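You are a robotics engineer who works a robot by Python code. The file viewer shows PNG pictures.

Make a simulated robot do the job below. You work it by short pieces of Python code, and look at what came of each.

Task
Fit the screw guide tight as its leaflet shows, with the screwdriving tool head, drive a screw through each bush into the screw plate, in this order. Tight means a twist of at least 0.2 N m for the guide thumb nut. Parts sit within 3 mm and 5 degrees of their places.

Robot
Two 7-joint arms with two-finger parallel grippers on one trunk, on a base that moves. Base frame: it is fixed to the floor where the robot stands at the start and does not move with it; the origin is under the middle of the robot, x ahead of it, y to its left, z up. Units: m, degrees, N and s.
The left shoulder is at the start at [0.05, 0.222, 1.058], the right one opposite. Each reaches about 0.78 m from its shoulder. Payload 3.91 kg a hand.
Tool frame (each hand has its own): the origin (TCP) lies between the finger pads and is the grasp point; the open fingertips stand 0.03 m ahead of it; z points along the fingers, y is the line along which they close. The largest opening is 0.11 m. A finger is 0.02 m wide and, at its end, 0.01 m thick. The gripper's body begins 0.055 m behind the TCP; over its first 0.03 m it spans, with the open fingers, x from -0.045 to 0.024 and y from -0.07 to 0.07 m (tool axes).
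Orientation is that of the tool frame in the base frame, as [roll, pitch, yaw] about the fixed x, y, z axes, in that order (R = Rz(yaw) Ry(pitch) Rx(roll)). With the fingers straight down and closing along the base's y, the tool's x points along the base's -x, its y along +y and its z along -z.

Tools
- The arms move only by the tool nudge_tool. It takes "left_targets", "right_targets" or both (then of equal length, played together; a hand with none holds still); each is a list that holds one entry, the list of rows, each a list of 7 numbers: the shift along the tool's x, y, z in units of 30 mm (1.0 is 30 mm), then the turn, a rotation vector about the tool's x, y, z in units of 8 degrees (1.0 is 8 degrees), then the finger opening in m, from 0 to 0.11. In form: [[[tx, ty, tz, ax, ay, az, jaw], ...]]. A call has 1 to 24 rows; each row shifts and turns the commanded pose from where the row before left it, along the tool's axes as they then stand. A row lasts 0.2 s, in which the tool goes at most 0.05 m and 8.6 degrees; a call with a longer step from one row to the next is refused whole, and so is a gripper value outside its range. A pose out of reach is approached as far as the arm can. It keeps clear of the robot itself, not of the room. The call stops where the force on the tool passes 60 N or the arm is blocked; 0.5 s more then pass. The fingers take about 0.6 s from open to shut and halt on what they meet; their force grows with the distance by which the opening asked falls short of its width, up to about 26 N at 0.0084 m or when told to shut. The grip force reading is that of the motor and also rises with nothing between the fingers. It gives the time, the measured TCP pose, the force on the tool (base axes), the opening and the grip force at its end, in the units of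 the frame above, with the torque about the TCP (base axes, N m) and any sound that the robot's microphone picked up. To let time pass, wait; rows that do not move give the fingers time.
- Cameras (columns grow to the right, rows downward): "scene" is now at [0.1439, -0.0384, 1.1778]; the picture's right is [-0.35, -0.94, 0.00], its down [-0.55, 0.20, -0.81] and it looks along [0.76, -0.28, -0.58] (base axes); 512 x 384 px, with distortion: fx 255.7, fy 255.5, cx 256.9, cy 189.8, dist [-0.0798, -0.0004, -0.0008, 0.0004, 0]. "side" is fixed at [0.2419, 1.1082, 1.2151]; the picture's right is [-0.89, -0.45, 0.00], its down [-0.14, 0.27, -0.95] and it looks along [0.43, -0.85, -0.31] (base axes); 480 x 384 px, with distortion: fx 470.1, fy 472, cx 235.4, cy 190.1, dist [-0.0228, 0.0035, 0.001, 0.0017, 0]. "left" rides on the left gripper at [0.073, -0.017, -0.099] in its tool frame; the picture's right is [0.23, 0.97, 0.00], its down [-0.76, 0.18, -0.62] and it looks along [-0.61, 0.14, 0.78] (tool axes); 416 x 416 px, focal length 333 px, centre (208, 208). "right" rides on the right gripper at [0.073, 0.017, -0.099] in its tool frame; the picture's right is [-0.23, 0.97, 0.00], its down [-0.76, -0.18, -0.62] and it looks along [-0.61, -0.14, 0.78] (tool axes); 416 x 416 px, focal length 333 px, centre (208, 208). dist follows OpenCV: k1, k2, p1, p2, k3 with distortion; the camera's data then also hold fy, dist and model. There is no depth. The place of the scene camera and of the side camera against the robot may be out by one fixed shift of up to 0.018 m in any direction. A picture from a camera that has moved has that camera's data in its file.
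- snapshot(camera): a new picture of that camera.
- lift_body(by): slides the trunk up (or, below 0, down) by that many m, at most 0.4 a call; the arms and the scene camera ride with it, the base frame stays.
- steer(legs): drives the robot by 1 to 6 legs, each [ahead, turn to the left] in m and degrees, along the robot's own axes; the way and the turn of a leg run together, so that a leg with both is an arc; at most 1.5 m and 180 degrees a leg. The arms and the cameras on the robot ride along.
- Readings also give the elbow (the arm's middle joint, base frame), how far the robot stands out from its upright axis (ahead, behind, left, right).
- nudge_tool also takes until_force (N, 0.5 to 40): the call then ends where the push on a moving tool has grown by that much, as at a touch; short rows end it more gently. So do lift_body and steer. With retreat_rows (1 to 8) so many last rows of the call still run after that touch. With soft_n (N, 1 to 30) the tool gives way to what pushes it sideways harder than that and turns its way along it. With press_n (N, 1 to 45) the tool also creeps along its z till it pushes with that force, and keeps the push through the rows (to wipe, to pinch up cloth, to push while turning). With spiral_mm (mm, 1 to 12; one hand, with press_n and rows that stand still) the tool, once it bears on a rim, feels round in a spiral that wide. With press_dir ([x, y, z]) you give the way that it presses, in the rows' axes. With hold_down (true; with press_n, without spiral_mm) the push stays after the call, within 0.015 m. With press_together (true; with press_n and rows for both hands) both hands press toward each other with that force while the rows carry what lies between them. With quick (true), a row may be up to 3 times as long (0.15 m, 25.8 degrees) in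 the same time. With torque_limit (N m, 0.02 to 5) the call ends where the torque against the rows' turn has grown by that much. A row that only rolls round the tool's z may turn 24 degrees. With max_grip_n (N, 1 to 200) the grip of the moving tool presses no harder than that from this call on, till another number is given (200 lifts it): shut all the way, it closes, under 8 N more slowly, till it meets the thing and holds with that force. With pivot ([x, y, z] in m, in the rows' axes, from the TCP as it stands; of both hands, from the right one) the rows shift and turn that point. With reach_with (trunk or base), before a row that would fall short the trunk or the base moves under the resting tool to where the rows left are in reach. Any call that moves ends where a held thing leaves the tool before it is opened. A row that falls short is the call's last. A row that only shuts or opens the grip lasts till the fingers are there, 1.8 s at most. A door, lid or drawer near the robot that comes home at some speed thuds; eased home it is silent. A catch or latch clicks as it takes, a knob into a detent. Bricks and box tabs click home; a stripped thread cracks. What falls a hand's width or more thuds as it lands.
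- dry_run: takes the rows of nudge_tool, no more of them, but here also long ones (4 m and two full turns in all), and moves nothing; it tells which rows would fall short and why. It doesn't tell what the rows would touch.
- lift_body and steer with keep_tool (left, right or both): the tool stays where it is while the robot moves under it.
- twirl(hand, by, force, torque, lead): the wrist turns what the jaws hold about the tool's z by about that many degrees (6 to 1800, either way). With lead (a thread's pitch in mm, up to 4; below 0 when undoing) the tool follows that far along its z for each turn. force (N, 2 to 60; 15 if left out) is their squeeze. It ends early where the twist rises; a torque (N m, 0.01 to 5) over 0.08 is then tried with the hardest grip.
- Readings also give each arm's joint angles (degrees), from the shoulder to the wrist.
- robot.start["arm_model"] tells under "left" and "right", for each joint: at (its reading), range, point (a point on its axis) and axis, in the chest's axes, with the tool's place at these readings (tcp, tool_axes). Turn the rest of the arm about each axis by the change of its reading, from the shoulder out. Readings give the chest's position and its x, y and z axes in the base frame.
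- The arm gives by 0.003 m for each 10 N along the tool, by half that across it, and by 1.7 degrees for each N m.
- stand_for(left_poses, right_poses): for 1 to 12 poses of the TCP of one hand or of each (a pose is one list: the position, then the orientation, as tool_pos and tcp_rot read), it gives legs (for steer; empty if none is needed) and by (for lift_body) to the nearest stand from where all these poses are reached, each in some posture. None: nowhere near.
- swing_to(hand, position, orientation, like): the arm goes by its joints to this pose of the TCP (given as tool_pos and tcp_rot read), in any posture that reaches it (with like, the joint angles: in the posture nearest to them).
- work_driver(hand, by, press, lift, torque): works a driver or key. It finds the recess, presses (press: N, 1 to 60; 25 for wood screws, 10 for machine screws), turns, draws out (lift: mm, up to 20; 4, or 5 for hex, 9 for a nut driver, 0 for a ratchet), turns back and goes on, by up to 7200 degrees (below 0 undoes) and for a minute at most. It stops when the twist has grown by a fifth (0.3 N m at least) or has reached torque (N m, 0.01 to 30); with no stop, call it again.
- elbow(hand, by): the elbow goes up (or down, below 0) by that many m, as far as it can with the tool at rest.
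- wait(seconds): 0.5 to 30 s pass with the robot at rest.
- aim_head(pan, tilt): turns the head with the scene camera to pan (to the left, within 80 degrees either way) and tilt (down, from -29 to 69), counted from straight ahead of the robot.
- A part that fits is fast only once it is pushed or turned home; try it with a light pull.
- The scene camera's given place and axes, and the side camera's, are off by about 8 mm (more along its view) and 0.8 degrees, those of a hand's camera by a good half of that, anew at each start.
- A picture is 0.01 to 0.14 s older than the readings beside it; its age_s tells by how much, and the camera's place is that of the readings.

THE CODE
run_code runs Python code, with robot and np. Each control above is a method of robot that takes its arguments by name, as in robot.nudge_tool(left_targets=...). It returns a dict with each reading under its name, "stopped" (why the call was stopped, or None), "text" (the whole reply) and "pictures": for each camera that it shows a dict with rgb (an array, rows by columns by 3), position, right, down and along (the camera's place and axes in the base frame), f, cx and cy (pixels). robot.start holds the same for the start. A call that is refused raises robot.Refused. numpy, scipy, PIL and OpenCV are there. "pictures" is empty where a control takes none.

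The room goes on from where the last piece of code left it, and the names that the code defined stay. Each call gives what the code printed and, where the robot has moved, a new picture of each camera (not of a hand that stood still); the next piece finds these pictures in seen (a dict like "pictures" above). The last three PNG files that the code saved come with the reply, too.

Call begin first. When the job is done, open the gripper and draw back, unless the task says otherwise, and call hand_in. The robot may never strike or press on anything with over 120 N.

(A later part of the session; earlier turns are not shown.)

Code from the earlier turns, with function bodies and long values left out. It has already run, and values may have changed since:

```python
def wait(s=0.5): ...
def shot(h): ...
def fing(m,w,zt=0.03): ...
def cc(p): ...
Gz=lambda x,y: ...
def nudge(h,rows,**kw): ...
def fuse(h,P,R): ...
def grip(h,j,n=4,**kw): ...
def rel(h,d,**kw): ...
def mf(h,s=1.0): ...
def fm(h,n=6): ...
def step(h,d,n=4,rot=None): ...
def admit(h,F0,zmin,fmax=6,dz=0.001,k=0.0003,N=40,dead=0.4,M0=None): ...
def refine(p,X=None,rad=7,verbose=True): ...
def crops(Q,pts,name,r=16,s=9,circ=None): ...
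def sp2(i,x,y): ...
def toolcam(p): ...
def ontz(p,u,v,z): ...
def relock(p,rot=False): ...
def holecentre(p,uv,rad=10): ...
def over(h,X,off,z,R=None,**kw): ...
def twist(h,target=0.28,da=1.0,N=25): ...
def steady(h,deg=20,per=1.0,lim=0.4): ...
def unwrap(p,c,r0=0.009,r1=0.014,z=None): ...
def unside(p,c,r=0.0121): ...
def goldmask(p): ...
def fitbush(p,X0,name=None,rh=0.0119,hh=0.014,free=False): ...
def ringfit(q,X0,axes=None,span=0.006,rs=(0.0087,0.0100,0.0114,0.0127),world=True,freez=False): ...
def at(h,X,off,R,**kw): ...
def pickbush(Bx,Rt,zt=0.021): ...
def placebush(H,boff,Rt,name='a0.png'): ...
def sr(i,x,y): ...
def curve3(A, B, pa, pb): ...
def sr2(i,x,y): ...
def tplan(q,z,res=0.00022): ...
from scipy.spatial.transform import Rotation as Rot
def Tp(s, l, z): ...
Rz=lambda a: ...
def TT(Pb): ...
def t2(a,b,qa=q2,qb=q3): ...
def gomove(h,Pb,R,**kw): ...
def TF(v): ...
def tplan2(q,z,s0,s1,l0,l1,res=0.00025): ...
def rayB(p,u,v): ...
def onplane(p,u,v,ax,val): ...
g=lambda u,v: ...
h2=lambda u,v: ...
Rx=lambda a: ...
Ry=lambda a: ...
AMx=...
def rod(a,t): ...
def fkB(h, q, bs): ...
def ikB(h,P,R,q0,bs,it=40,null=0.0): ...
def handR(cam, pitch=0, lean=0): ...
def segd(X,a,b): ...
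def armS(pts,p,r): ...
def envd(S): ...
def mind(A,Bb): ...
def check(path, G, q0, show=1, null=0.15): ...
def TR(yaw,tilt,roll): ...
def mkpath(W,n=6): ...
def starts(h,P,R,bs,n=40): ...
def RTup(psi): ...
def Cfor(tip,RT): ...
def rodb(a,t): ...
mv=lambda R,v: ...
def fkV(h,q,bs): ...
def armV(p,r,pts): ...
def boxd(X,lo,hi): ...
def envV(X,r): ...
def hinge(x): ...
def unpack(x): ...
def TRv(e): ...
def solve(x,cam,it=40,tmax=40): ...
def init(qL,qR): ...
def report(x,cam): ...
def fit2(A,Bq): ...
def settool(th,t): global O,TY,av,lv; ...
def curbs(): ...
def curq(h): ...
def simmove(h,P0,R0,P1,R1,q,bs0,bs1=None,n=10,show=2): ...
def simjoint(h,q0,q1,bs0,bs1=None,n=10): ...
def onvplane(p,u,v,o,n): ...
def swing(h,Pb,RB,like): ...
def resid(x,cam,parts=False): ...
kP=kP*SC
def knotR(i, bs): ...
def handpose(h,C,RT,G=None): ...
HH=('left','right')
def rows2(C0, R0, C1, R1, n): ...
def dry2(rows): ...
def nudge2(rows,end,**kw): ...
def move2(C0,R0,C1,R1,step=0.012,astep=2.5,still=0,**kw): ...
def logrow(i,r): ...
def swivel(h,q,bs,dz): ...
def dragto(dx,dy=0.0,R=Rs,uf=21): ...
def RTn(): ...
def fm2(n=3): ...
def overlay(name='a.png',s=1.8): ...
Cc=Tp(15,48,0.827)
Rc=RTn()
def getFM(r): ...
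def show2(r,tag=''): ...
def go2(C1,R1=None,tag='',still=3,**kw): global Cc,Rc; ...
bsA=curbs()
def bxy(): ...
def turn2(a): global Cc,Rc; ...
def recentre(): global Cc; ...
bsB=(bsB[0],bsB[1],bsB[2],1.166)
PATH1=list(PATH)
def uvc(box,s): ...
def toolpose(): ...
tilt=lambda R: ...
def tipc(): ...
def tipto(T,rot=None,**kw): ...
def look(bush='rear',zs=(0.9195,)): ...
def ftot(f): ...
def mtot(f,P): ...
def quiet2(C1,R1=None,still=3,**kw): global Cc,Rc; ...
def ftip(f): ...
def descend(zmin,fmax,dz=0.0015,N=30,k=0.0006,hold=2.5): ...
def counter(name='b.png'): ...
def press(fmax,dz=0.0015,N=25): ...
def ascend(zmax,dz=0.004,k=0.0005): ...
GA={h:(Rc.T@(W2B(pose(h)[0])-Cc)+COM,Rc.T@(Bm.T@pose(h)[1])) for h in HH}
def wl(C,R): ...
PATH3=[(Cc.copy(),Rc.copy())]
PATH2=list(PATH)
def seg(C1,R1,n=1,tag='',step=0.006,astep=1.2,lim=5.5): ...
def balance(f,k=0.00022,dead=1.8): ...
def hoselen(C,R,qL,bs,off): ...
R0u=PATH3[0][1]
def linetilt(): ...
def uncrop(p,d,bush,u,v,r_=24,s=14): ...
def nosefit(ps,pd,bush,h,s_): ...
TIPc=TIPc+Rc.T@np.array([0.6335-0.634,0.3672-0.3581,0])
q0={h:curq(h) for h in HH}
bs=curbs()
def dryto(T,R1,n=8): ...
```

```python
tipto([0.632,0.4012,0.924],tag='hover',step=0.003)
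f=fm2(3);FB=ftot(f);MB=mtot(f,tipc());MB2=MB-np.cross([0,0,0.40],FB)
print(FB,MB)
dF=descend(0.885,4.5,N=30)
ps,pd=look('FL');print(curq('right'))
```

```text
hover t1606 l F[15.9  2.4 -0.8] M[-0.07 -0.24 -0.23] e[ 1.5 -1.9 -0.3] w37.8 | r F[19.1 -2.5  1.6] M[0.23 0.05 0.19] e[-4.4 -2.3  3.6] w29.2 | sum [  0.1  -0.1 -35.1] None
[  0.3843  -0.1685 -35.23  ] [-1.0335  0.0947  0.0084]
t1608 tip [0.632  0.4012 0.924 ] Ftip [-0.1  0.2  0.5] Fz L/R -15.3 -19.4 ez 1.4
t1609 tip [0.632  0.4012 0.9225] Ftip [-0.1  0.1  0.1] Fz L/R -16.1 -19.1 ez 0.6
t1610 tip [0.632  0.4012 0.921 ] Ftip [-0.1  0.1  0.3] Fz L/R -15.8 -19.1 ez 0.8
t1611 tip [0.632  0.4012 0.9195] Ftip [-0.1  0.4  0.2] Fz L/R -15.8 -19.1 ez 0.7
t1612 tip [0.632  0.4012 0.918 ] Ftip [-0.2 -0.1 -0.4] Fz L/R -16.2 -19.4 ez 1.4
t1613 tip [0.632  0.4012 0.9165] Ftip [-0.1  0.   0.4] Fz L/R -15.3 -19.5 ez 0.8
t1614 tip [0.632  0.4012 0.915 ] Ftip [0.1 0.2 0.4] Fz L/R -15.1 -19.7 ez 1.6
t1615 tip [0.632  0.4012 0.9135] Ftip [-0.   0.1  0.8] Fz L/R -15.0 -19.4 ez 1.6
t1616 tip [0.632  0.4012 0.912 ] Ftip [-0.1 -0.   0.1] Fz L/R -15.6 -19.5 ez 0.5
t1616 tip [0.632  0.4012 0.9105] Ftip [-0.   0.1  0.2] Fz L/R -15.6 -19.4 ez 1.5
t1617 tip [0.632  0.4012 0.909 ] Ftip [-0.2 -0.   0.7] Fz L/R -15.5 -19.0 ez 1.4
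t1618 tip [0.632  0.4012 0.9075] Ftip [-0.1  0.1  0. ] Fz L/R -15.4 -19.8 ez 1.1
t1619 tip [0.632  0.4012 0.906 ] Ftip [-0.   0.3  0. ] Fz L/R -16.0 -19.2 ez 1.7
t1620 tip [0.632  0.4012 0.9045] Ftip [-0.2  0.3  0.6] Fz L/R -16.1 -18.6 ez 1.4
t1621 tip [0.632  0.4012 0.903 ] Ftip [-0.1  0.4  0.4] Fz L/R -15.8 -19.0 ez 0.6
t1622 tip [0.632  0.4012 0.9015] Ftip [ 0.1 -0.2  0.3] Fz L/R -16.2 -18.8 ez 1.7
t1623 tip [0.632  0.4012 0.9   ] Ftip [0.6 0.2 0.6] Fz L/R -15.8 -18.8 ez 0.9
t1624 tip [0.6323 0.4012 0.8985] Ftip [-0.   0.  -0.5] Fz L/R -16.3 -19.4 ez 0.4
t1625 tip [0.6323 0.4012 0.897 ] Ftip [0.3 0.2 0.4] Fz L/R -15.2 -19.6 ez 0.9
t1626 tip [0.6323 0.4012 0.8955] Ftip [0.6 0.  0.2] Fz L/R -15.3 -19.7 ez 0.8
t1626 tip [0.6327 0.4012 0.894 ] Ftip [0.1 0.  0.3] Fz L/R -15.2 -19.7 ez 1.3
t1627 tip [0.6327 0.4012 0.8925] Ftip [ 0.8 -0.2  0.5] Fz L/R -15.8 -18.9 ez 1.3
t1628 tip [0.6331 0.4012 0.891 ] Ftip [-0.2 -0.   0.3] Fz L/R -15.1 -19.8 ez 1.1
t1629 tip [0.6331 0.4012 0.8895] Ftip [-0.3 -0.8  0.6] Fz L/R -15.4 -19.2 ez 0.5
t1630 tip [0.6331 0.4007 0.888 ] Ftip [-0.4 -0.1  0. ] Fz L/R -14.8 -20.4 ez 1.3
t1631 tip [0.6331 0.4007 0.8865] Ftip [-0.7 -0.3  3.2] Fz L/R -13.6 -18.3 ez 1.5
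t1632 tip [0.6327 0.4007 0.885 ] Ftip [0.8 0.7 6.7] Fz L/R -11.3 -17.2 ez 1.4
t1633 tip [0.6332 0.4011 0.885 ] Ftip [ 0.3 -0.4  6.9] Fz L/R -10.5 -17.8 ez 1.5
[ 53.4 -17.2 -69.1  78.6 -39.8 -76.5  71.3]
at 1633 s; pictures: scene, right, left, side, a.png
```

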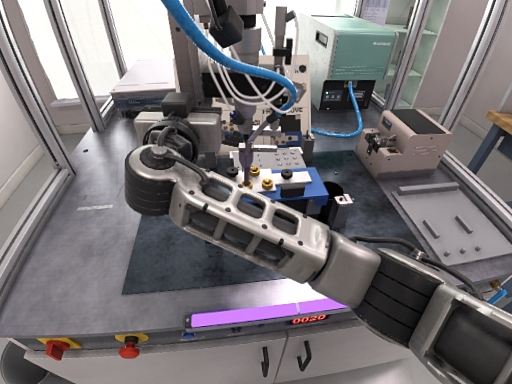

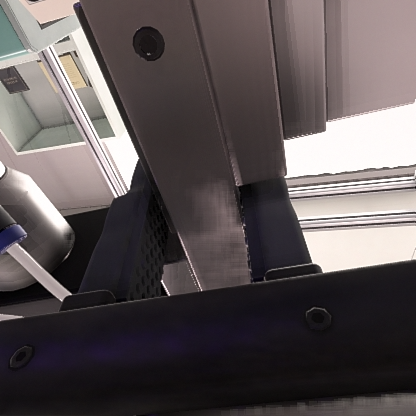

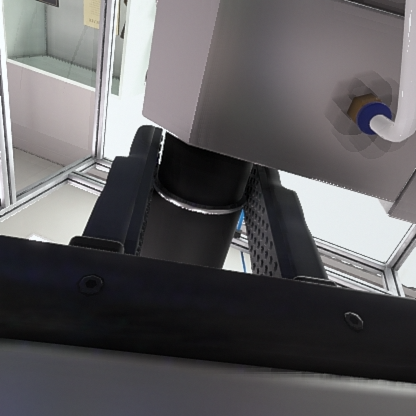

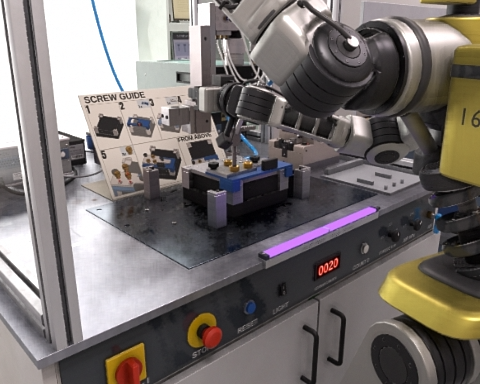

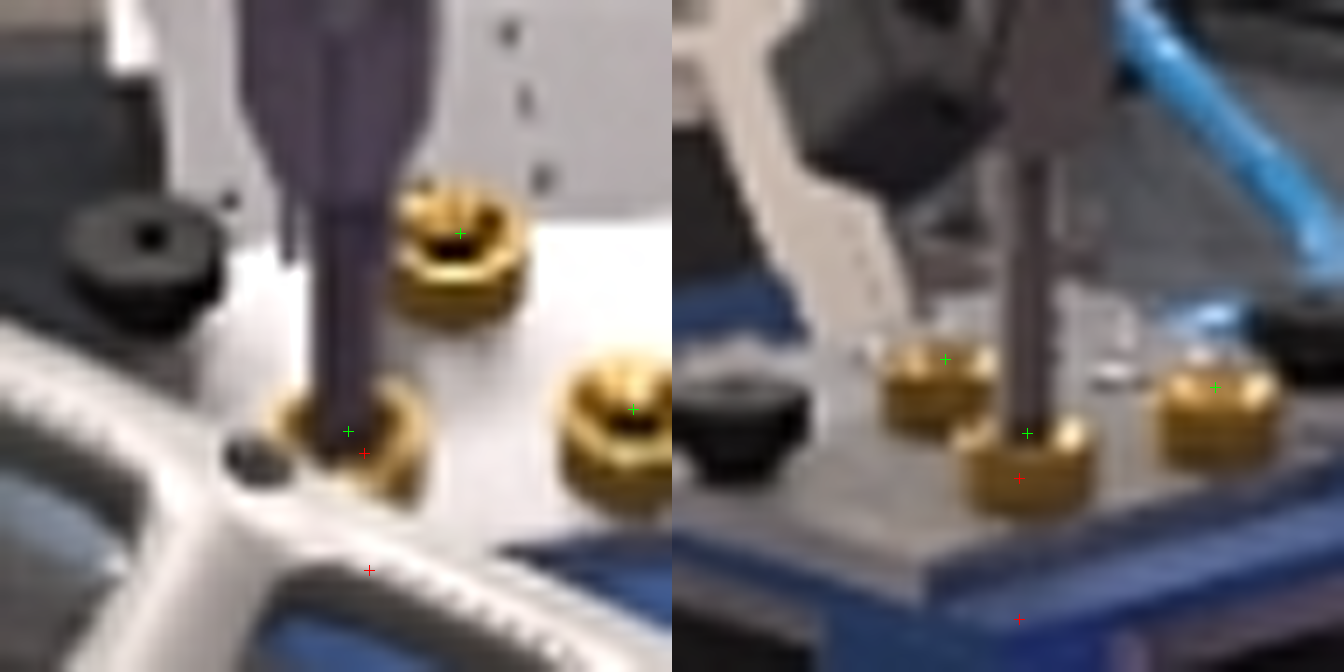

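```python
r=press(28,N=20)
ps,pd=look('FL');counter()
```

```text
t1633.8 tip [0.6332 0.4011 0.8835] Ftip [0.5 0.1 7.8] Fz L/R -10.8 -16.6 z 1.1942 Mz -0.01
t1634.9 tip [0.6332 0.4011 0.882 ] Ftip [ 0.4 -0.3  8.8] Fz L/R -10.1 -16.3 z 1.1932 Mz -0.03
t1636.0 tip [0.6332 0.4011 0.8805] Ftip [ 0.3 -0.2  9.5] Fz L/R -10.5 -15.2 z 1.1922 Mz -0.01
t1637.1 tip [0.6332 0.4011 0.879 ] Ftip [ 0.6  0.7 10.5] Fz L/R -9.5 -15.3 z 1.1908 Mz 0.02
t1638.2 tip [0.6332 0.4011 0.8775] Ftip [ 0.4  0.5 11.6] Fz L/R -8.7 -14.9 z 1.1891 Mz -0.01
t1639.3 tip [0.6332 0.4011 0.876 ] Ftip [ 0.4 -0.2 12.4] Fz L/R -8.0 -14.8 z 1.1880 Mz 0.02
t1640.4 tip [0.6332 0.4011 0.8745] Ftip [ 0.6  0.7 13.8] Fz L/R -7.4 -14.1 z 1.1868 Mz -0.03
t1641.5 tip [0.6332 0.4011 0.873 ] Ftip [ 1.1  1.  15. ] Fz L/R -6.5 -13.6 z 1.1855 Mz -0.02
t1642.6 tip [0.6332 0.4011 0.8715] Ftip [ 1.1  0.9 16. ] Fz L/R -5.7 -13.5 z 1.1843 Mz -0.02
t1643.7 tip [0.6332 0.4011 0.87  ] Ftip [ 1.1  1.3 17.6] Fz L/R -4.3 -13.4 z 1.1828 Mz -0.05
t1644.8 tip [0.6332 0.4011 0.8685] Ftip [ 0.9  1.6 21.7] Fz L/R -1.8 -11.7 z 1.1833 Mz -0.04
t1645.9 tip [0.6332 0.4011 0.867 ] Ftip [ 0.6  1.8 29.3] Fz L/R 2.6 -8.6 z 1.1821 Mz -0.02
at 1646 s; pictures: scene, right, left, side, a.png, b.png
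```

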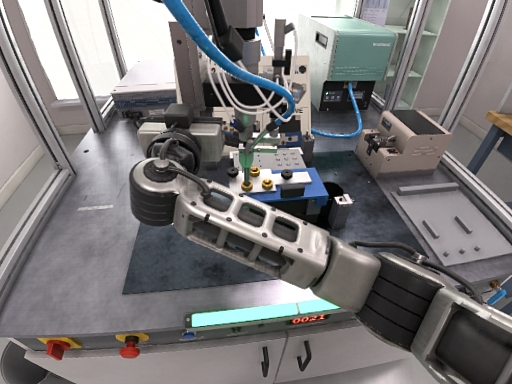

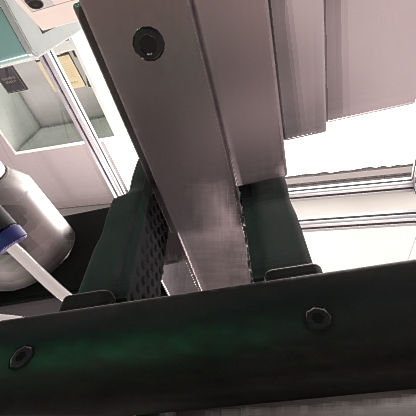

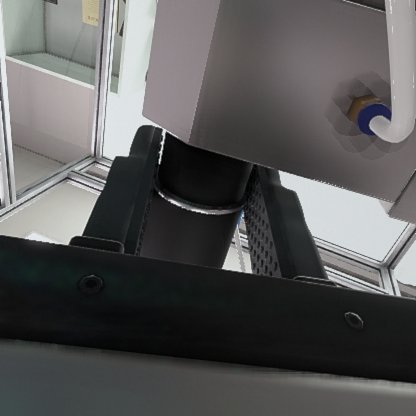

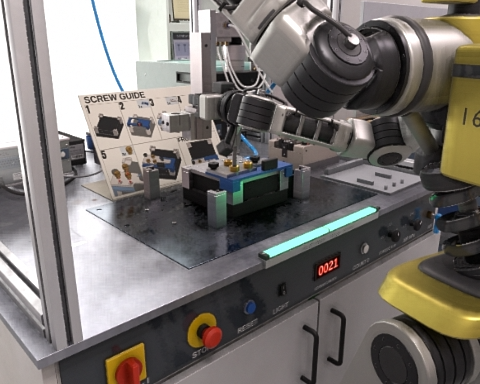

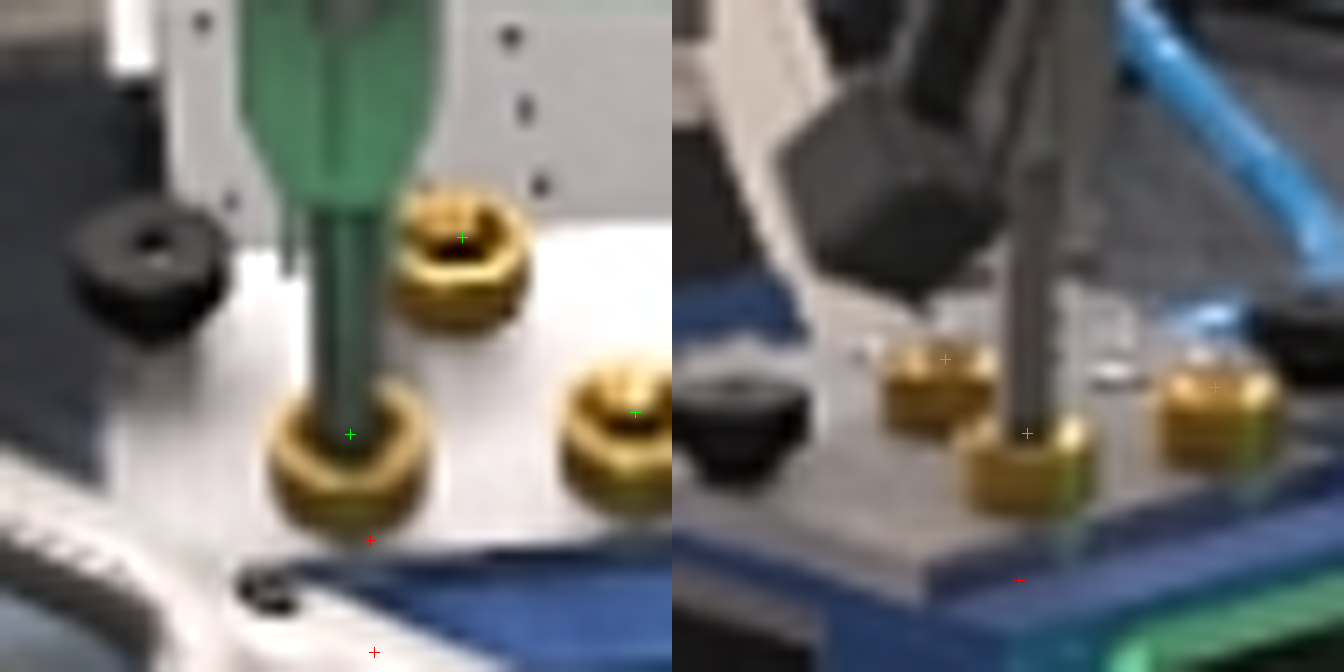

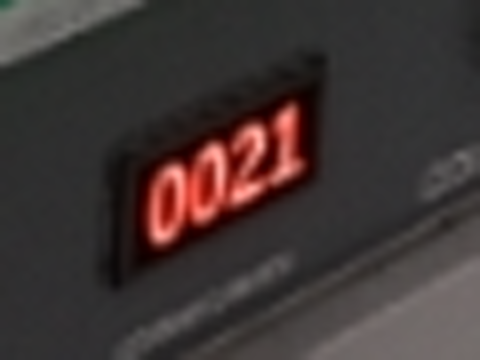

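```python
dF=ascend(0.935)
ps,pd=look('FL');counter();cur=overlay('c.png');print(linetilt());f=show2(wait(0.5))
print([(c.round(3),np.round(Rot.from_matrix(R@R0u.T).as_rotvec(degrees=True),1)) for c,R in PATH2[-4:]+PATH3])
print(len(PATH1),len(PATH2),bsA,bsB)
for i in range(6,15): C,R=knotR(i,bsB);print(i,C.round(3),(C+R@TIPc).round(3),kP[i].round(2))
print(Cc)
```

```text
t1647 tip [0.6332 0.4011 0.871 ] Ftip [ 0.8  0.4 17.4] Fz L/R -2.9 -15.0
t1648 tip [0.6332 0.4011 0.875 ] Ftip [ 1.6  0.6 13.4] Fz L/R -6.8 -15.0
t1649 tip [0.6332 0.4011 0.879 ] Ftip [ 1.2  0.7 10.4] Fz L/R -8.8 -15.9
t1650 tip [0.6332 0.4011 0.883 ] Ftip [ 0.6 -0.4  7.8] Fz L/R -10.5 -16.9
t1650 tip [0.6332 0.4011 0.887 ] Ftip [ 0.1 -0.7  1.4] Fz L/R -14.1 -19.8
t1651 tip [0.6332 0.4011 0.891 ] Ftip [-0.5 -0.7  0.8] Fz L/R -14.6 -19.8
t1652 tip [0.6332 0.4011 0.895 ] Ftip [-0.3  0.3  1.2] Fz L/R -14.5 -19.6
t1653 tip [0.6332 0.4011 0.899 ] Ftip [-0.4 -0.4  0.6] Fz L/R -15.0 -19.7
t1654 tip [0.6332 0.4011 0.903 ] Ftip [-0.1  0.2  1.1] Fz L/R -14.7 -19.5
t1655 tip [0.6332 0.4011 0.907 ] Ftip [-0.3  0.2 -0.4] Fz L/R -15.9 -19.7
t1656 tip [0.6332 0.4011 0.911 ] Ftip [0.1 0.5 0.4] Fz L/R -15.7 -19.1
t1657 tip [0.6332 0.4011 0.915 ] Ftip [-0.1  0.3  0.9] Fz L/R -15.7 -18.7
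t1658 tip [0.6332 0.4011 0.919 ] Ftip [-0.3  0.3  0.8] Fz L/R -14.4 -20.0
t1659 tip [0.6332 0.4011 0.923 ] Ftip [-0.2  0.1  0.9] Fz L/R -14.6 -19.7
t1660 tip [0.6332 0.4011 0.927 ] Ftip [-0.1  0.3  0.8] Fz L/R -14.8 -19.6
t1660 tip [0.6332 0.4011 0.931 ] Ftip [-0.3  0.1  0.4] Fz L/R -15.7 -19.2
t1662 tip [0.6332 0.4011 0.935 ] Ftip [0.1 0.2 0.5] Fz L/R -15.1 -19.6
t1662 tip [0.6332 0.4011 0.939 ] Ftip [-0.3  0.2 -0.4] Fz L/R -15.8 -19.8
[-0.78 -0.01]
 t1663 l F[16.   3.3 -0.7] M[-0.08 -0.23 -0.1 ] e[ 0.6 -1.1  1.2] w37.8 | r F[19.  -3.3  1.2] M[0.19 0.1  0.28] e[-3.5 -1.2  4. ] w29.2 | sum [  0.4  -0.2 -35. ] None
[(array([0.645, 0.372, 1.234]), array([-27.9,   5. ,   3.9])), (array([0.637, 0.392, 1.266]), array([-15. ,   2.4,   1.1])), (array([0.628, 0.409, 1.285]), array([-0.6,  1.4,  0. ])), (array([0.628, 0.409, 1.285]), array([-0.6,  1.4,  0. ])), (array([0.654, 0.413, 1.241]), array([0., 0., 0.])), (array([0.654, 0.413, 1.257]), array([0., 0., 0.])), (array([0.628, 0.404, 1.257]), array([ -0.,  -0., -35.])), (array([0.632, 0.404, 1.241]), array([ -0.,   0., -40.])), (array([0.63 , 0.439, 1.242]), array([ -0.,   0., -40.]))]
4 10 (np.float64(0.07796759443392687), np.float64(0.4515272131535226), 43.18, np.float64(1.1665999999999999)) (np.float64(0.07790435847418085), np.float64(0.44829673312519946), -14.520000000000003, 1.166)
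6 [0.588 0.191 1.05 ] [ 0.709 -0.094  1.032] [   0.59    0.19    1.05  -72.84    5.37   18.16  -14.29    1.17  108.71   -1.   -100.54   69.52  -96.47   90.8     7.45   75.78   39.34  -55.97   77.57
   77.89  -93.01  -87.84]
7 [0.61  0.224 1.078] [ 0.695 -0.07   1.033] [   0.61    0.23    1.08  -79.57   11.22   25.26  -14.33    1.17  113.57    1.75 -102.81   69.56  -98.95   91.28   -5.68   71.58   37.76  -50.24   83.85
   75.63  -88.3   -74.62]
8 [0.628 0.258 1.108] [ 0.681 -0.036  1.026] [   0.63    0.26    1.11  -85.15   18.74   31.56  -14.37    1.17  118.33    3.74 -104.98   69.32 -101.65   91.39  -18.66   67.37   35.1   -45.65   90.09
   71.69  -83.07  -61.17]
9 [0.64  0.29  1.138] [0.669 0.008 1.014] [   0.64    0.29    1.14  -89.57   27.84   37.09  -14.41    1.17  122.97    4.85 -107.05   68.94 -104.49   91.33  -31.39   63.36   31.33  -42.39   95.89
   65.86  -77.52  -47.49]
10 [0.647 0.321 1.17 ] [0.659 0.064 0.998] [   0.65    0.32    1.17  -92.8    38.35   41.9   -14.44    1.17  127.46    5.01 -109.     68.56 -107.35   91.26  -43.77   59.76   26.46  -40.58  100.82
   58.08  -71.92  -33.63]
11 [0.648 0.348 1.202] [0.653 0.129 0.983] [   0.65    0.35    1.2   -94.79   49.99   46.1   -14.47    1.17  131.69    4.28 -110.86   68.27 -110.15   91.31  -55.72   56.76   20.59  -40.11  104.46
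   48.58  -66.54  -19.71]
12 [0.645 0.372 1.234] [0.651 0.204 0.974] [   0.65    0.37    1.24  -95.34   62.45   50.05  -14.5     1.17  135.6     2.81 -112.63   68.19 -112.85   91.49  -67.23   54.48   13.85  -40.68  106.57
   37.78  -61.54   -5.8 ]
13 [0.637 0.392 1.266] [0.651 0.286 0.975] [   0.64    0.39    1.27  -93.22   75.48   55.21  -14.53    1.17  139.11    0.84 -114.37   68.41 -115.46   91.79  -78.33   52.92    6.42  -41.82  107.07
   26.16  -56.99    8.15]
14 [0.628 0.409 1.285] [0.645 0.379 0.977] [   0.63    0.41    1.29  -68.61   89.96   81.16  -14.55    1.17  141.06   -1.73 -116.71   69.33 -117.74   92.43  -89.15   50.38   -1.55  -43.22  106.3
   14.1   -52.31   22.86]
[0.6322 0.4381 1.2464]
at 1663 s; pictures: scene, right, left, side, a.png, b.png, c.png
```

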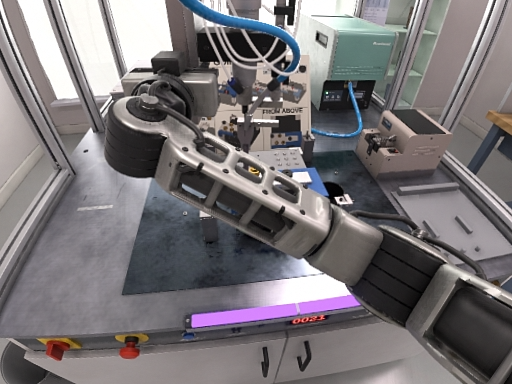

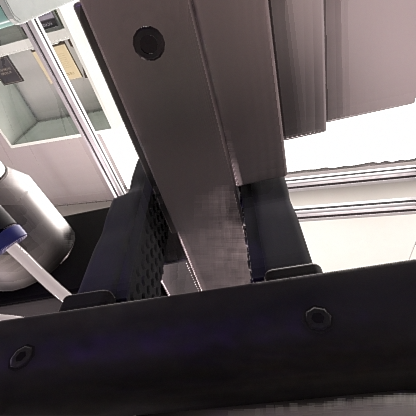

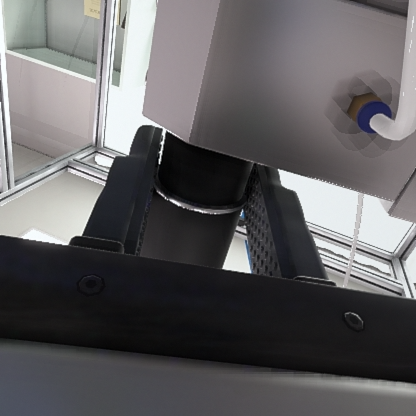

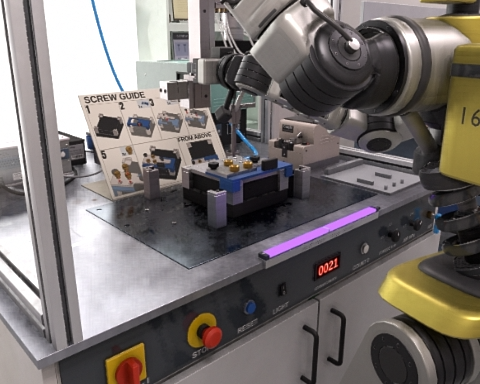

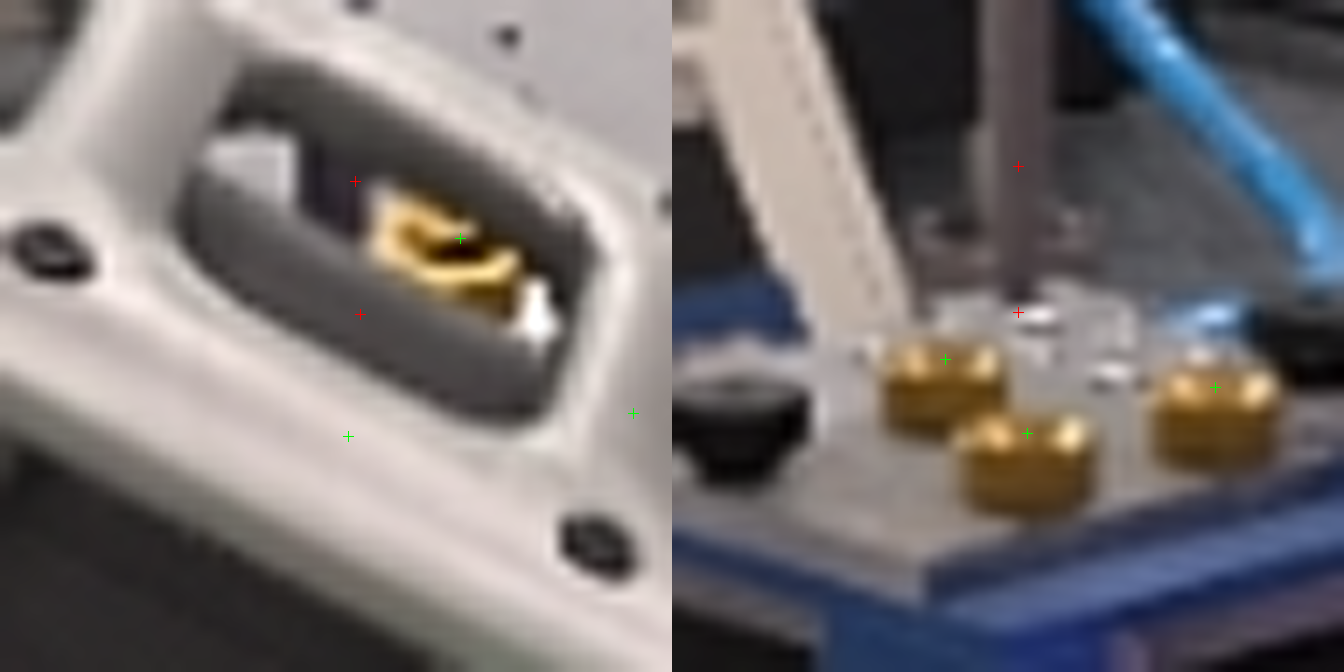

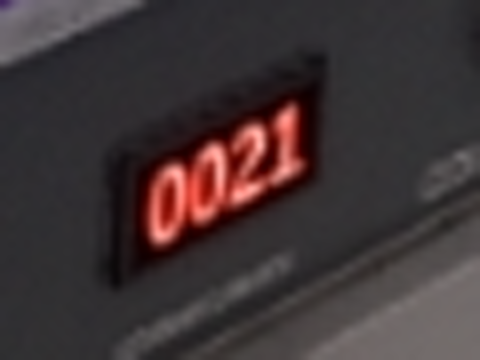

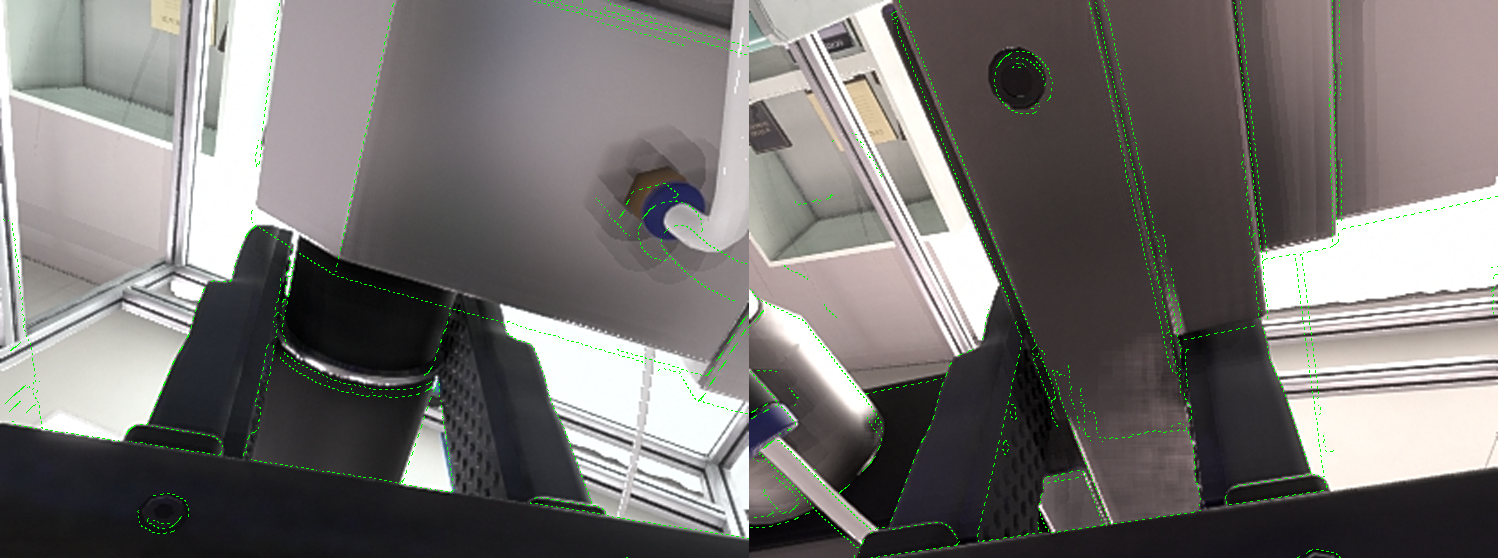

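```python
q0={h:curq(h) for h in HH};bs=curbs();print(bs)
W=[(Cc,Rc,bs),(np.array([0.631,0.428,1.272]),Rz(5)@Rc,bs),(*knotR(14,bsB),bs)]+[(*knotR(i,bsB),bs) for i in range(13,5,-1)]
res=check(mkpath(W,4),GA,q0,show=2)
print([(c.round(3),TRinv(R).round(1) if 'TRinv' in globals() else None) for c,R in PATH1+PATH2[:2]])
```

```text
(np.float64(0.0779836790343444), np.float64(0.44950243136635903), -14.520000000000003, np.float64(1.1734999999999998))
0 L [ 144   32 -114  111 -132   61  -87] 0.000 R [ 60 -18 -66  79 -34 -79  66] 0.000 | tool-arm 0.13 0.13 env 0.08 0.14 arms 0.08 body 0.32 {'left': np.float64(0.32), 'fix': np.float64(0.01), 'tab': np.float64(0.14), 'leaf': np.float64(0.3)}
2 L [ 140   31 -107  108 -132   67  -91] 0.000 R [ 62 -16 -67  83 -29 -79  65] 0.000 | tool-arm 0.13 0.13 env 0.09 0.15 arms 0.08 body 0.32 {'left': np.float64(0.32), 'fix': np.float64(0.02), 'tab': np.float64(0.15), 'leaf': np.float64(0.31)}
4 L [ 137   29 -103  104 -131   71  -94] 0.000 R [ 65 -13 -67  87 -25 -79  65] 0.000 | tool-arm 0.13 0.13 env 0.11 0.16 arms 0.08 body 0.33 {'left': np.float64(0.33), 'fix': np.float64(0.04), 'tab': np.float64(0.16), 'leaf': np.float64(0.31)}
6 L [ 138   15 -105   90 -128   87  -90] 0.000 R [ 65   0 -65 100  -9 -65  60] 0.000 | tool-arm 0.13 0.13 env 0.18 0.17 arms 0.08 body 0.32 {'left': np.float64(0.34), 'fix': np.float64(0.04), 'tab': np.float64(0.17), 'leaf': np.float64(0.31)}
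8 L [ 137    0 -110   70 -123   97  -91] 0.000 R [ 68  13 -64 106  11 -46  53] 0.000 | tool-arm 0.12 0.13 env 0.24 0.18 arms 0.08 body 0.28 {'left': np.float64(0.36), 'fix': np.float64(0.05), 'tab': np.float64(0.17), 'leaf': np.float64(0.31)}
10 L [ 137    1 -110   69 -121   96  -85] 0.000 R [ 72  18 -67 107  18 -45  48] 0.000 | tool-arm 0.12 0.13 env 0.24 0.18 arms 0.08 body 0.28 {'left': np.float64(0.39), 'fix': np.float64(0.05), 'tab': np.float64(0.17), 'leaf': np.float64(0.3)}
12 L [ 136    2 -109   70 -119   95  -79] 0.000 R [ 75  23 -70 107  25 -44  41] 0.000 | tool-arm 0.12 0.13 env 0.23 0.17 arms 0.08 body 0.28 {'left': np.float64(0.42), 'fix': np.float64(0.05), 'tab': np.float64(0.17), 'leaf': np.float64(0.3)}
14 L [ 135    3 -109   69 -117   94  -73] 0.000 R [ 79  27 -74 107  32 -42  34] 0.000 | tool-arm 0.13 0.13 env 0.23 0.17 arms 0.08 body 0.28 {'left': np.float64(0.41), 'fix': np.float64(0.05), 'tab': np.float64(0.17), 'leaf': np.float64(0.3)}
16 L [ 133    4 -109   70 -116   94  -67] 0.000 R [ 82  31 -77 106  40 -40  26] 0.000 | tool-arm 0.13 0.13 env 0.23 0.16 arms 0.08 body 0.28 {'left': np.float64(0.38), 'fix': np.float64(0.05), 'tab': np.float64(0.17), 'leaf': np.float64(0.3)}
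18 L [ 132    5 -108   69 -114   93  -61] 0.000 R [ 86  34 -81 105  49 -39  16] 0.000 | tool-arm 0.13 0.13 env 0.22 0.16 arms 0.08 body 0.28 {'left': np.float64(0.36), 'fix': np.float64(0.07), 'tab': np.float64(0.17), 'leaf': np.float64(0.3)}
20 L [ 130    6 -108   70 -112   93  -55] 0.000 R [ 88  37 -83 104  58 -39   5] 0.000 | tool-arm 0.13 0.13 env 0.22 0.16 arms 0.08 body 0.29 {'left': np.float64(0.34), 'fix': np.float64(0.09), 'tab': np.float64(0.18), 'leaf': np.float64(0.3)}
22 L [ 128    6 -108   70 -110   92  -49] 0.000 R [ 90  39 -85 103  67 -40  -8] 0.000 | tool-arm 0.13 0.13 env 0.22 0.17 arms 0.08 body 0.29 {'left': np.float64(0.33), 'fix': np.float64(0.08), 'tab': np.float64(0.19), 'leaf': np.float64(0.31)}
24 L [ 126    6 -107   70 -109   92  -43] 0.000 R [ 90  41 -85 100  75 -43 -20] 0.000 | tool-arm 0.13 0.13 env 0.22 0.17 arms 0.08 body 0.30 {'left': np.float64(0.32), 'fix': np.float64(0.08), 'tab': np.float64(0.19), 'leaf': np.float64(0.3)}
26 L [ 124    6 -107   70 -107   91  -37] 0.000 R [ 90  42 -84  98  81 -48 -31] 0.000 | tool-arm 0.13 0.13 env 0.22 0.17 arms 0.08 body 0.31 {'left': np.float64(0.31), 'fix': np.float64(0.07), 'tab': np.float64(0.19), 'leaf': np.float64(0.3)}
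28 L [ 122    6 -106   71 -105   91  -30] 0.000 R [ 90  43 -83  95  85 -53 -41] 0.000 | tool-arm 0.13 0.13 env 0.22 0.16 arms 0.08 body 0.32 {'left': np.float64(0.31), 'fix': np.float64(0.07), 'tab': np.float64(0.18), 'leaf': np.float64(0.3)}
30 L [ 120    5 -106   71 -103   90  -24] 0.000 R [ 89  44 -82  93  88 -58 -50] 0.000 | tool-arm 0.12 0.13 env 0.22 0.16 arms 0.08 body 0.31 {'left': np.float64(0.31), 'fix': np.float64(0.08), 'tab': np.float64(0.18), 'leaf': np.float64(0.3)}
32 L [ 118    4 -106   71 -101   90  -17] 0.000 R [ 89  44 -81  90  90 -63 -58] 0.000 | tool-arm 0.12 0.13 env 0.23 0.17 arms 0.08 body 0.31 {'left': np.float64(0.32), 'fix': np.float64(0.1), 'tab': np.float64(0.18), 'leaf': np.float64(0.3)}
34 L [ 116    3 -105   71  -99   89  -11] 0.000 R [ 89  44 -80  87  91 -67 -66] 0.000 | tool-arm 0.11 0.13 env 0.22 0.17 arms 0.08 body 0.30 {'left': np.float64(0.33), 'fix': np.float64(0.11), 'tab': np.float64(0.18), 'leaf': np.float64(0.3)}
36 L [ 114    2 -105   71  -98   89   -4] 0.000 R [ 89  44 -80  83  92 -72 -73] 0.000 | tool-arm 0.11 0.13 env 0.21 0.18 arms 0.08 body 0.30 {'left': np.float64(0.34), 'fix': np.float64(0.1), 'tab': np.float64(0.17), 'leaf': np.float64(0.29)}
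38 L [ 112    1 -104   71  -96   88    2] 0.000 R [ 89  44 -80  80  92 -76 -81] 0.000 | tool-arm 0.11 0.13 env 0.19 0.19 arms 0.08 body 0.28 {'left': np.float64(0.35), 'fix': np.float64(0.1), 'tab': np.float64(0.17), 'leaf': np.float64(0.29)}
40 L [ 110   -1 -104   71  -94   87    9] 0.000 R [ 90  44 -81  77  92 -80 -87] 0.000 | tool-arm 0.11 0.13 env 0.18 0.20 arms 0.08 body 0.24 {'left': np.float64(0.37), 'fix': np.float64(0.1), 'tab': np.float64(0.17), 'leaf': np.float64(0.29)}
[(array([0.577, 0.754, 0.842]), None), (array([0.577, 0.754, 0.897]), None), (array([0.578, 0.74 , 0.97 ]), None), (array([0.568, 0.744, 1.048]), None), (array([0.586, 0.192, 1.047]), None), (array([0.61 , 0.224, 1.078]), None)]
at 1663 s; pictures: none, as the robot has not moved
```

```python
seg(np.array([0.631,0.428,1.274]),Rz(5)@Rc,n=1,tag='up',step=0.004,astep=0.8)
seg(*knotR(14,bsB),n=4,tag='yaw back',step=0.004,astep=1.0)
print(tipc(),curq('left'),curq('right'));cur=overlay('c.png')
```

```text
up t1665 l F[15.4  3.9 -1.4] M[-0.05 -0.21 -0.14] e[ 1.5 -0.6  0.4] w37.8 | r F[19.8 -3.4  2.7] M[0.21 0.16 0.28] e[-3.2 -1.4  2.5] w29.2 | sum [ -0.4  -0.6 -35.2] None
yaw back t1668 l F[16.   3.5 -0.5] M[-0.09 -0.18 -0.09] e[ 0.8 -1.3 -1. ] w37.9 | r F[19.  -3.6  1. ] M[ 0.12 -0.12  0.25] e[-3.2 -2.4  3.2] w29.2 | sum [  0.2  -0.  -35. ] None
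yaw back t1670 l F[16.7  2.9 -0.3] M[ 0.   -0.31 -0.13] e[ 1.4 -1.9 -0.2] w37.9 | r F[18.3 -3.1  0.5] M[ 0.06 -0.2   0.22] e[-2.5 -3.1  2.5] w29.2 | sum [  0.2   0.1 -35. ] None
yaw back t1673 l F[16.5  3.2  0.3] M[ 0.   -0.24 -0.18] e[ 0.5 -1.1 -1. ] w37.9 | r F[17.8 -3.3 -0.1] M[ 0.03 -0.29  0.34] e[-2.5 -1.4  1.2] w29.2 | sum [ -0.    0.  -34.3] None
yaw back t1676 l F[17.8  2.5  0.9] M[-0.1  -0.37  0.04] e[ 1.6 -0.7  0.7] w37.9 | r F[17.  -2.5 -0.5] M[ 0.03 -0.37  0.37] e[-2.1 -1.2  2. ] w29.2 | sum [ -0.4  -0.3 -34.8] None
[0.6455 0.3786 0.977 ] [ 144.2   -3.3 -121.1   69.3 -110.2   89.8  -87.8] [ 61.3   9.4 -57.  106.6  11.7 -46.9  45.2]
at 1676 s; pictures: scene, right, left, side, c.png
```

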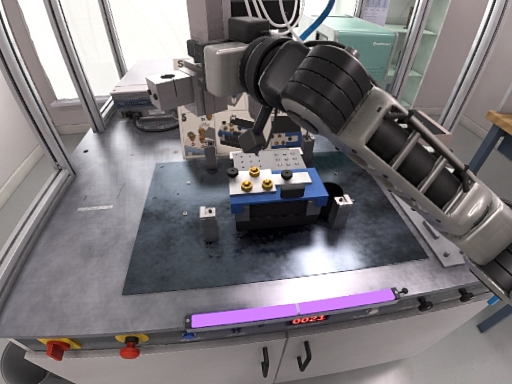

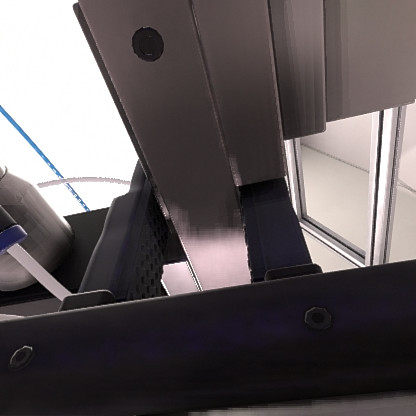

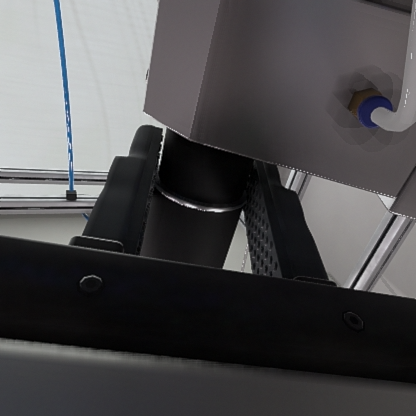

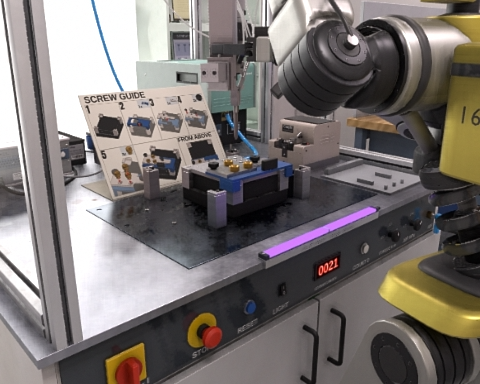

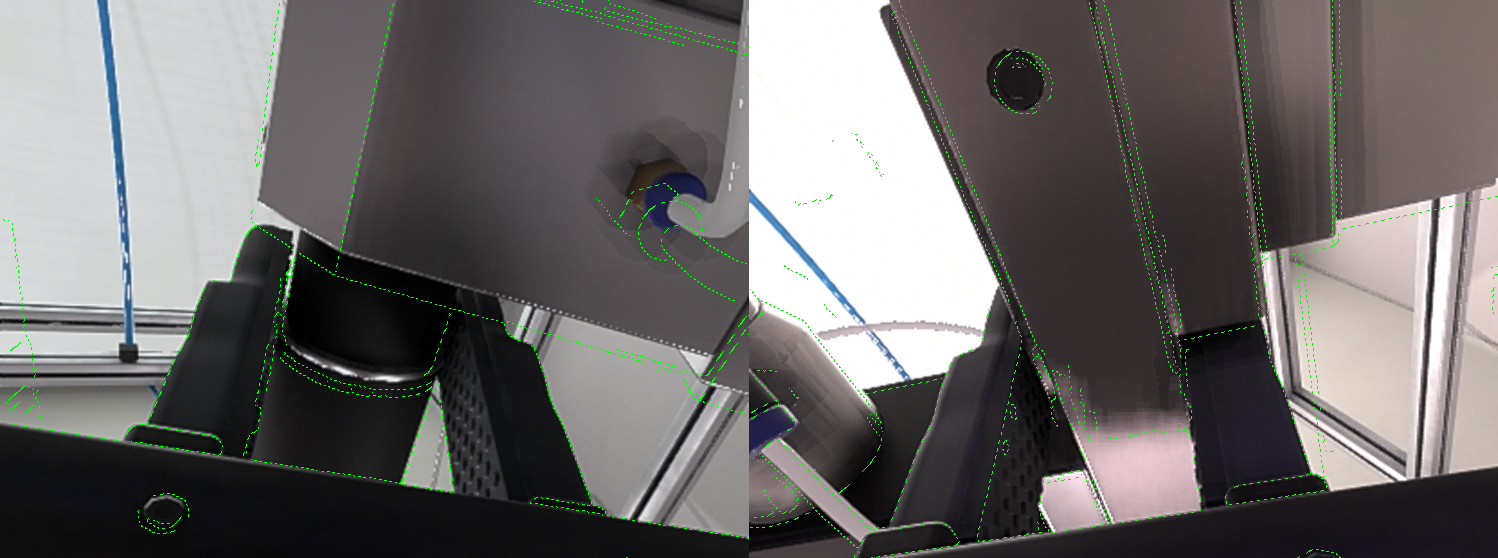

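```python
for i in (13,12,11,10):
    seg(*knotR(i,bsB),n=1,tag='k%d'%i,astep=1.0)
print(tipc(),curq('left'),curq('right'));cur=overlay('c.png')
```

```text
k13 t1680 l F[17.8 -0.1 -1.5] M[-0.23 -0.27 -0.05] e[ 3.  -2.3 -0.4] w37.9 | r F[16.1 -6.7 -3.7] M[-0.04 -0.39  0.35] e[-2.  -2.8  2.4] w29.2 | sum [  0.4  -0.2 -35. ] None
k12 t1684 l F[18.1 -4.3 -4.6] M[-0.25 -0.28  0.03] e[ 1.3 -1.6 -1.5] w37.9 | r F[13.  -7.7 -6. ] M[-0.05 -0.25  0.14] e[-0.6 -2.4  2.2] w29.2 | sum [  0.4  -0.2 -35. ] None
k11 t1687 l F[16.2 -6.2 -6.4] M[-0.33 -0.28  0.03] e[ 1.3 -2.3  0.3] w37.8 | r F[10.4 -9.5 -8.9] M[-0.13 -0.18  0.18] e[-0.9 -3.4  2.3] w29.2 | sum [  0.1  -0.3 -34.4] None
     relieved 2.0 N
k10 t1692 l F[12.5 -7.8 -9.3] M[-0.29 -0.3  -0.09] e[ 1.9 -2.4  0.6] w37.8 | r F[  9.3 -10.2 -10.8] M[-0.2  -0.08  0.12] e[-0.4 -3.3  2.2] w28.9 | sum [  0.   -0.3 -34.7] None
[0.6592 0.0637 0.9977] [ 130.4    5.1 -113.3   70.5 -101.4   87.8  -41.9] [ 87.   41.  -80.7 100.   78.5 -44.1 -24.2]
at 1692 s; pictures: scene, right, left, side, c.png
```

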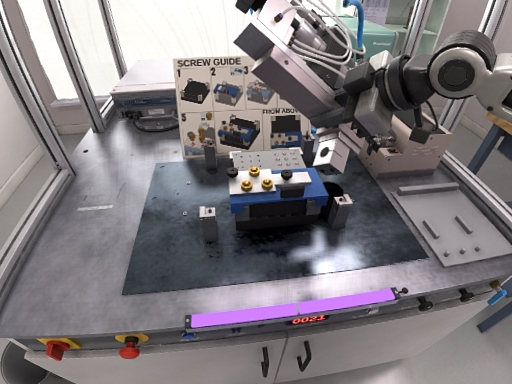

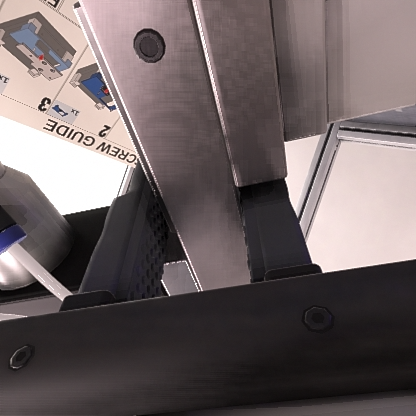

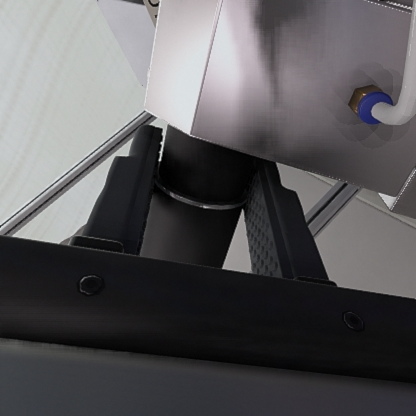

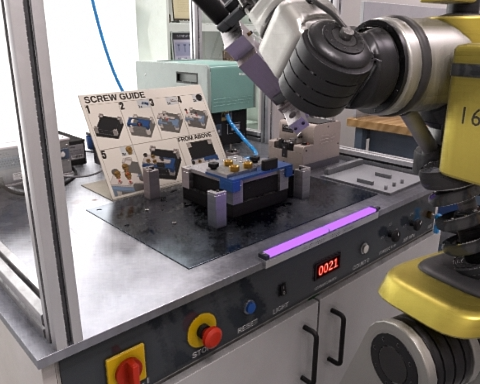

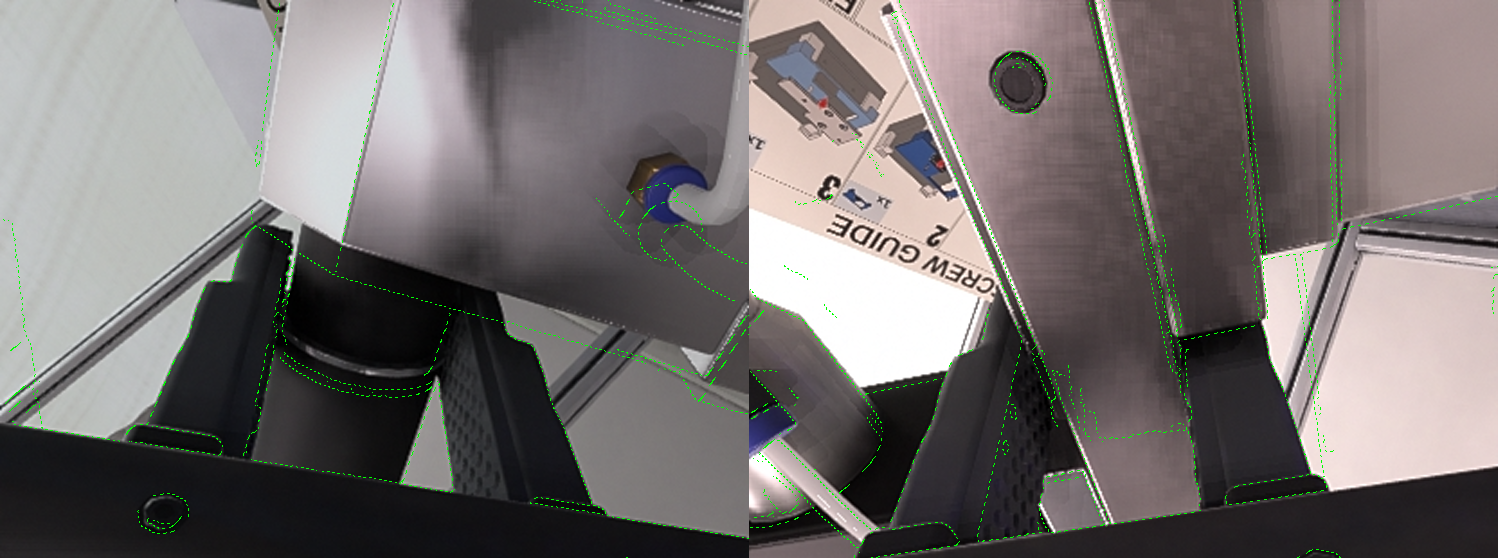

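```python
for i in (9,8,7):
    seg(*knotR(i,bsB),n=1,tag='k%d'%i,astep=1.0)
seg(*PATH2[0],n=1,tag='k6',astep=1.0)
print(tipc(),curq('left'),curq('right'));cur=overlay('c.png')
```

```text
k9 t1695 l F[ 10.7  -8.9 -11.4] M[-0.34 -0.32  0.05] e[ 1.2 -3.7  0.6] w37.8 | r F[  5.6  -9.7 -13.2] M[-0.22 -0.16  0.02] e[-0.1 -4.8  1.5] w28.9 | sum [  0.    0.  -34.9] None
     relieved 2.2 N
k8 t1699 l F[  3.7  -7.8 -14.2] M[-0.04 -0.19  0.01] e[ 0.2 -1.6  0.6] w37.9 | r F[  6.8  -9.8 -13.5] M[-0.44 -0.01 -0.07] e[-0.7 -5.4  0.3] w28.5 | sum [ -0.6   0.5 -34.4] None
     relieved -1.8 N
   > the left forearm leant on something, up to 21 N
k7 t1703 l F[  0.7 -13.5 -13.2] M[ 0.06 -0.07 -0.11] e[-3.2 -0.5  1.8] w37.7 | r F[ -2.3  -6.7 -11.5] M[ 0.3  -0.59 -0.16] e[-4.9 -2.7  1. ] w28.5 | sum [ -8.9   6.1 -30.1] None
Traceback (most recent call last):
  File "code200", line 2, in <module>
    seg(*knotR(i,bsB),n=1,tag='k%d'%i,astep=1.0)
    ~~~^^^^^^^^^^^^^^^^^^^^^^^^^^^^^^^^^^^^^^^^^
  File "code181", line 12, in seg
    if np.linalg.norm(tot-[0,0,-34.7])>lim: raise Exception('outside force')
                                            ^^^^^^^^^^^^^^^^^^^^^^^^^^^^^^^^
Exception: outside force
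at 1703 s; pictures: scene, right, left, side
```

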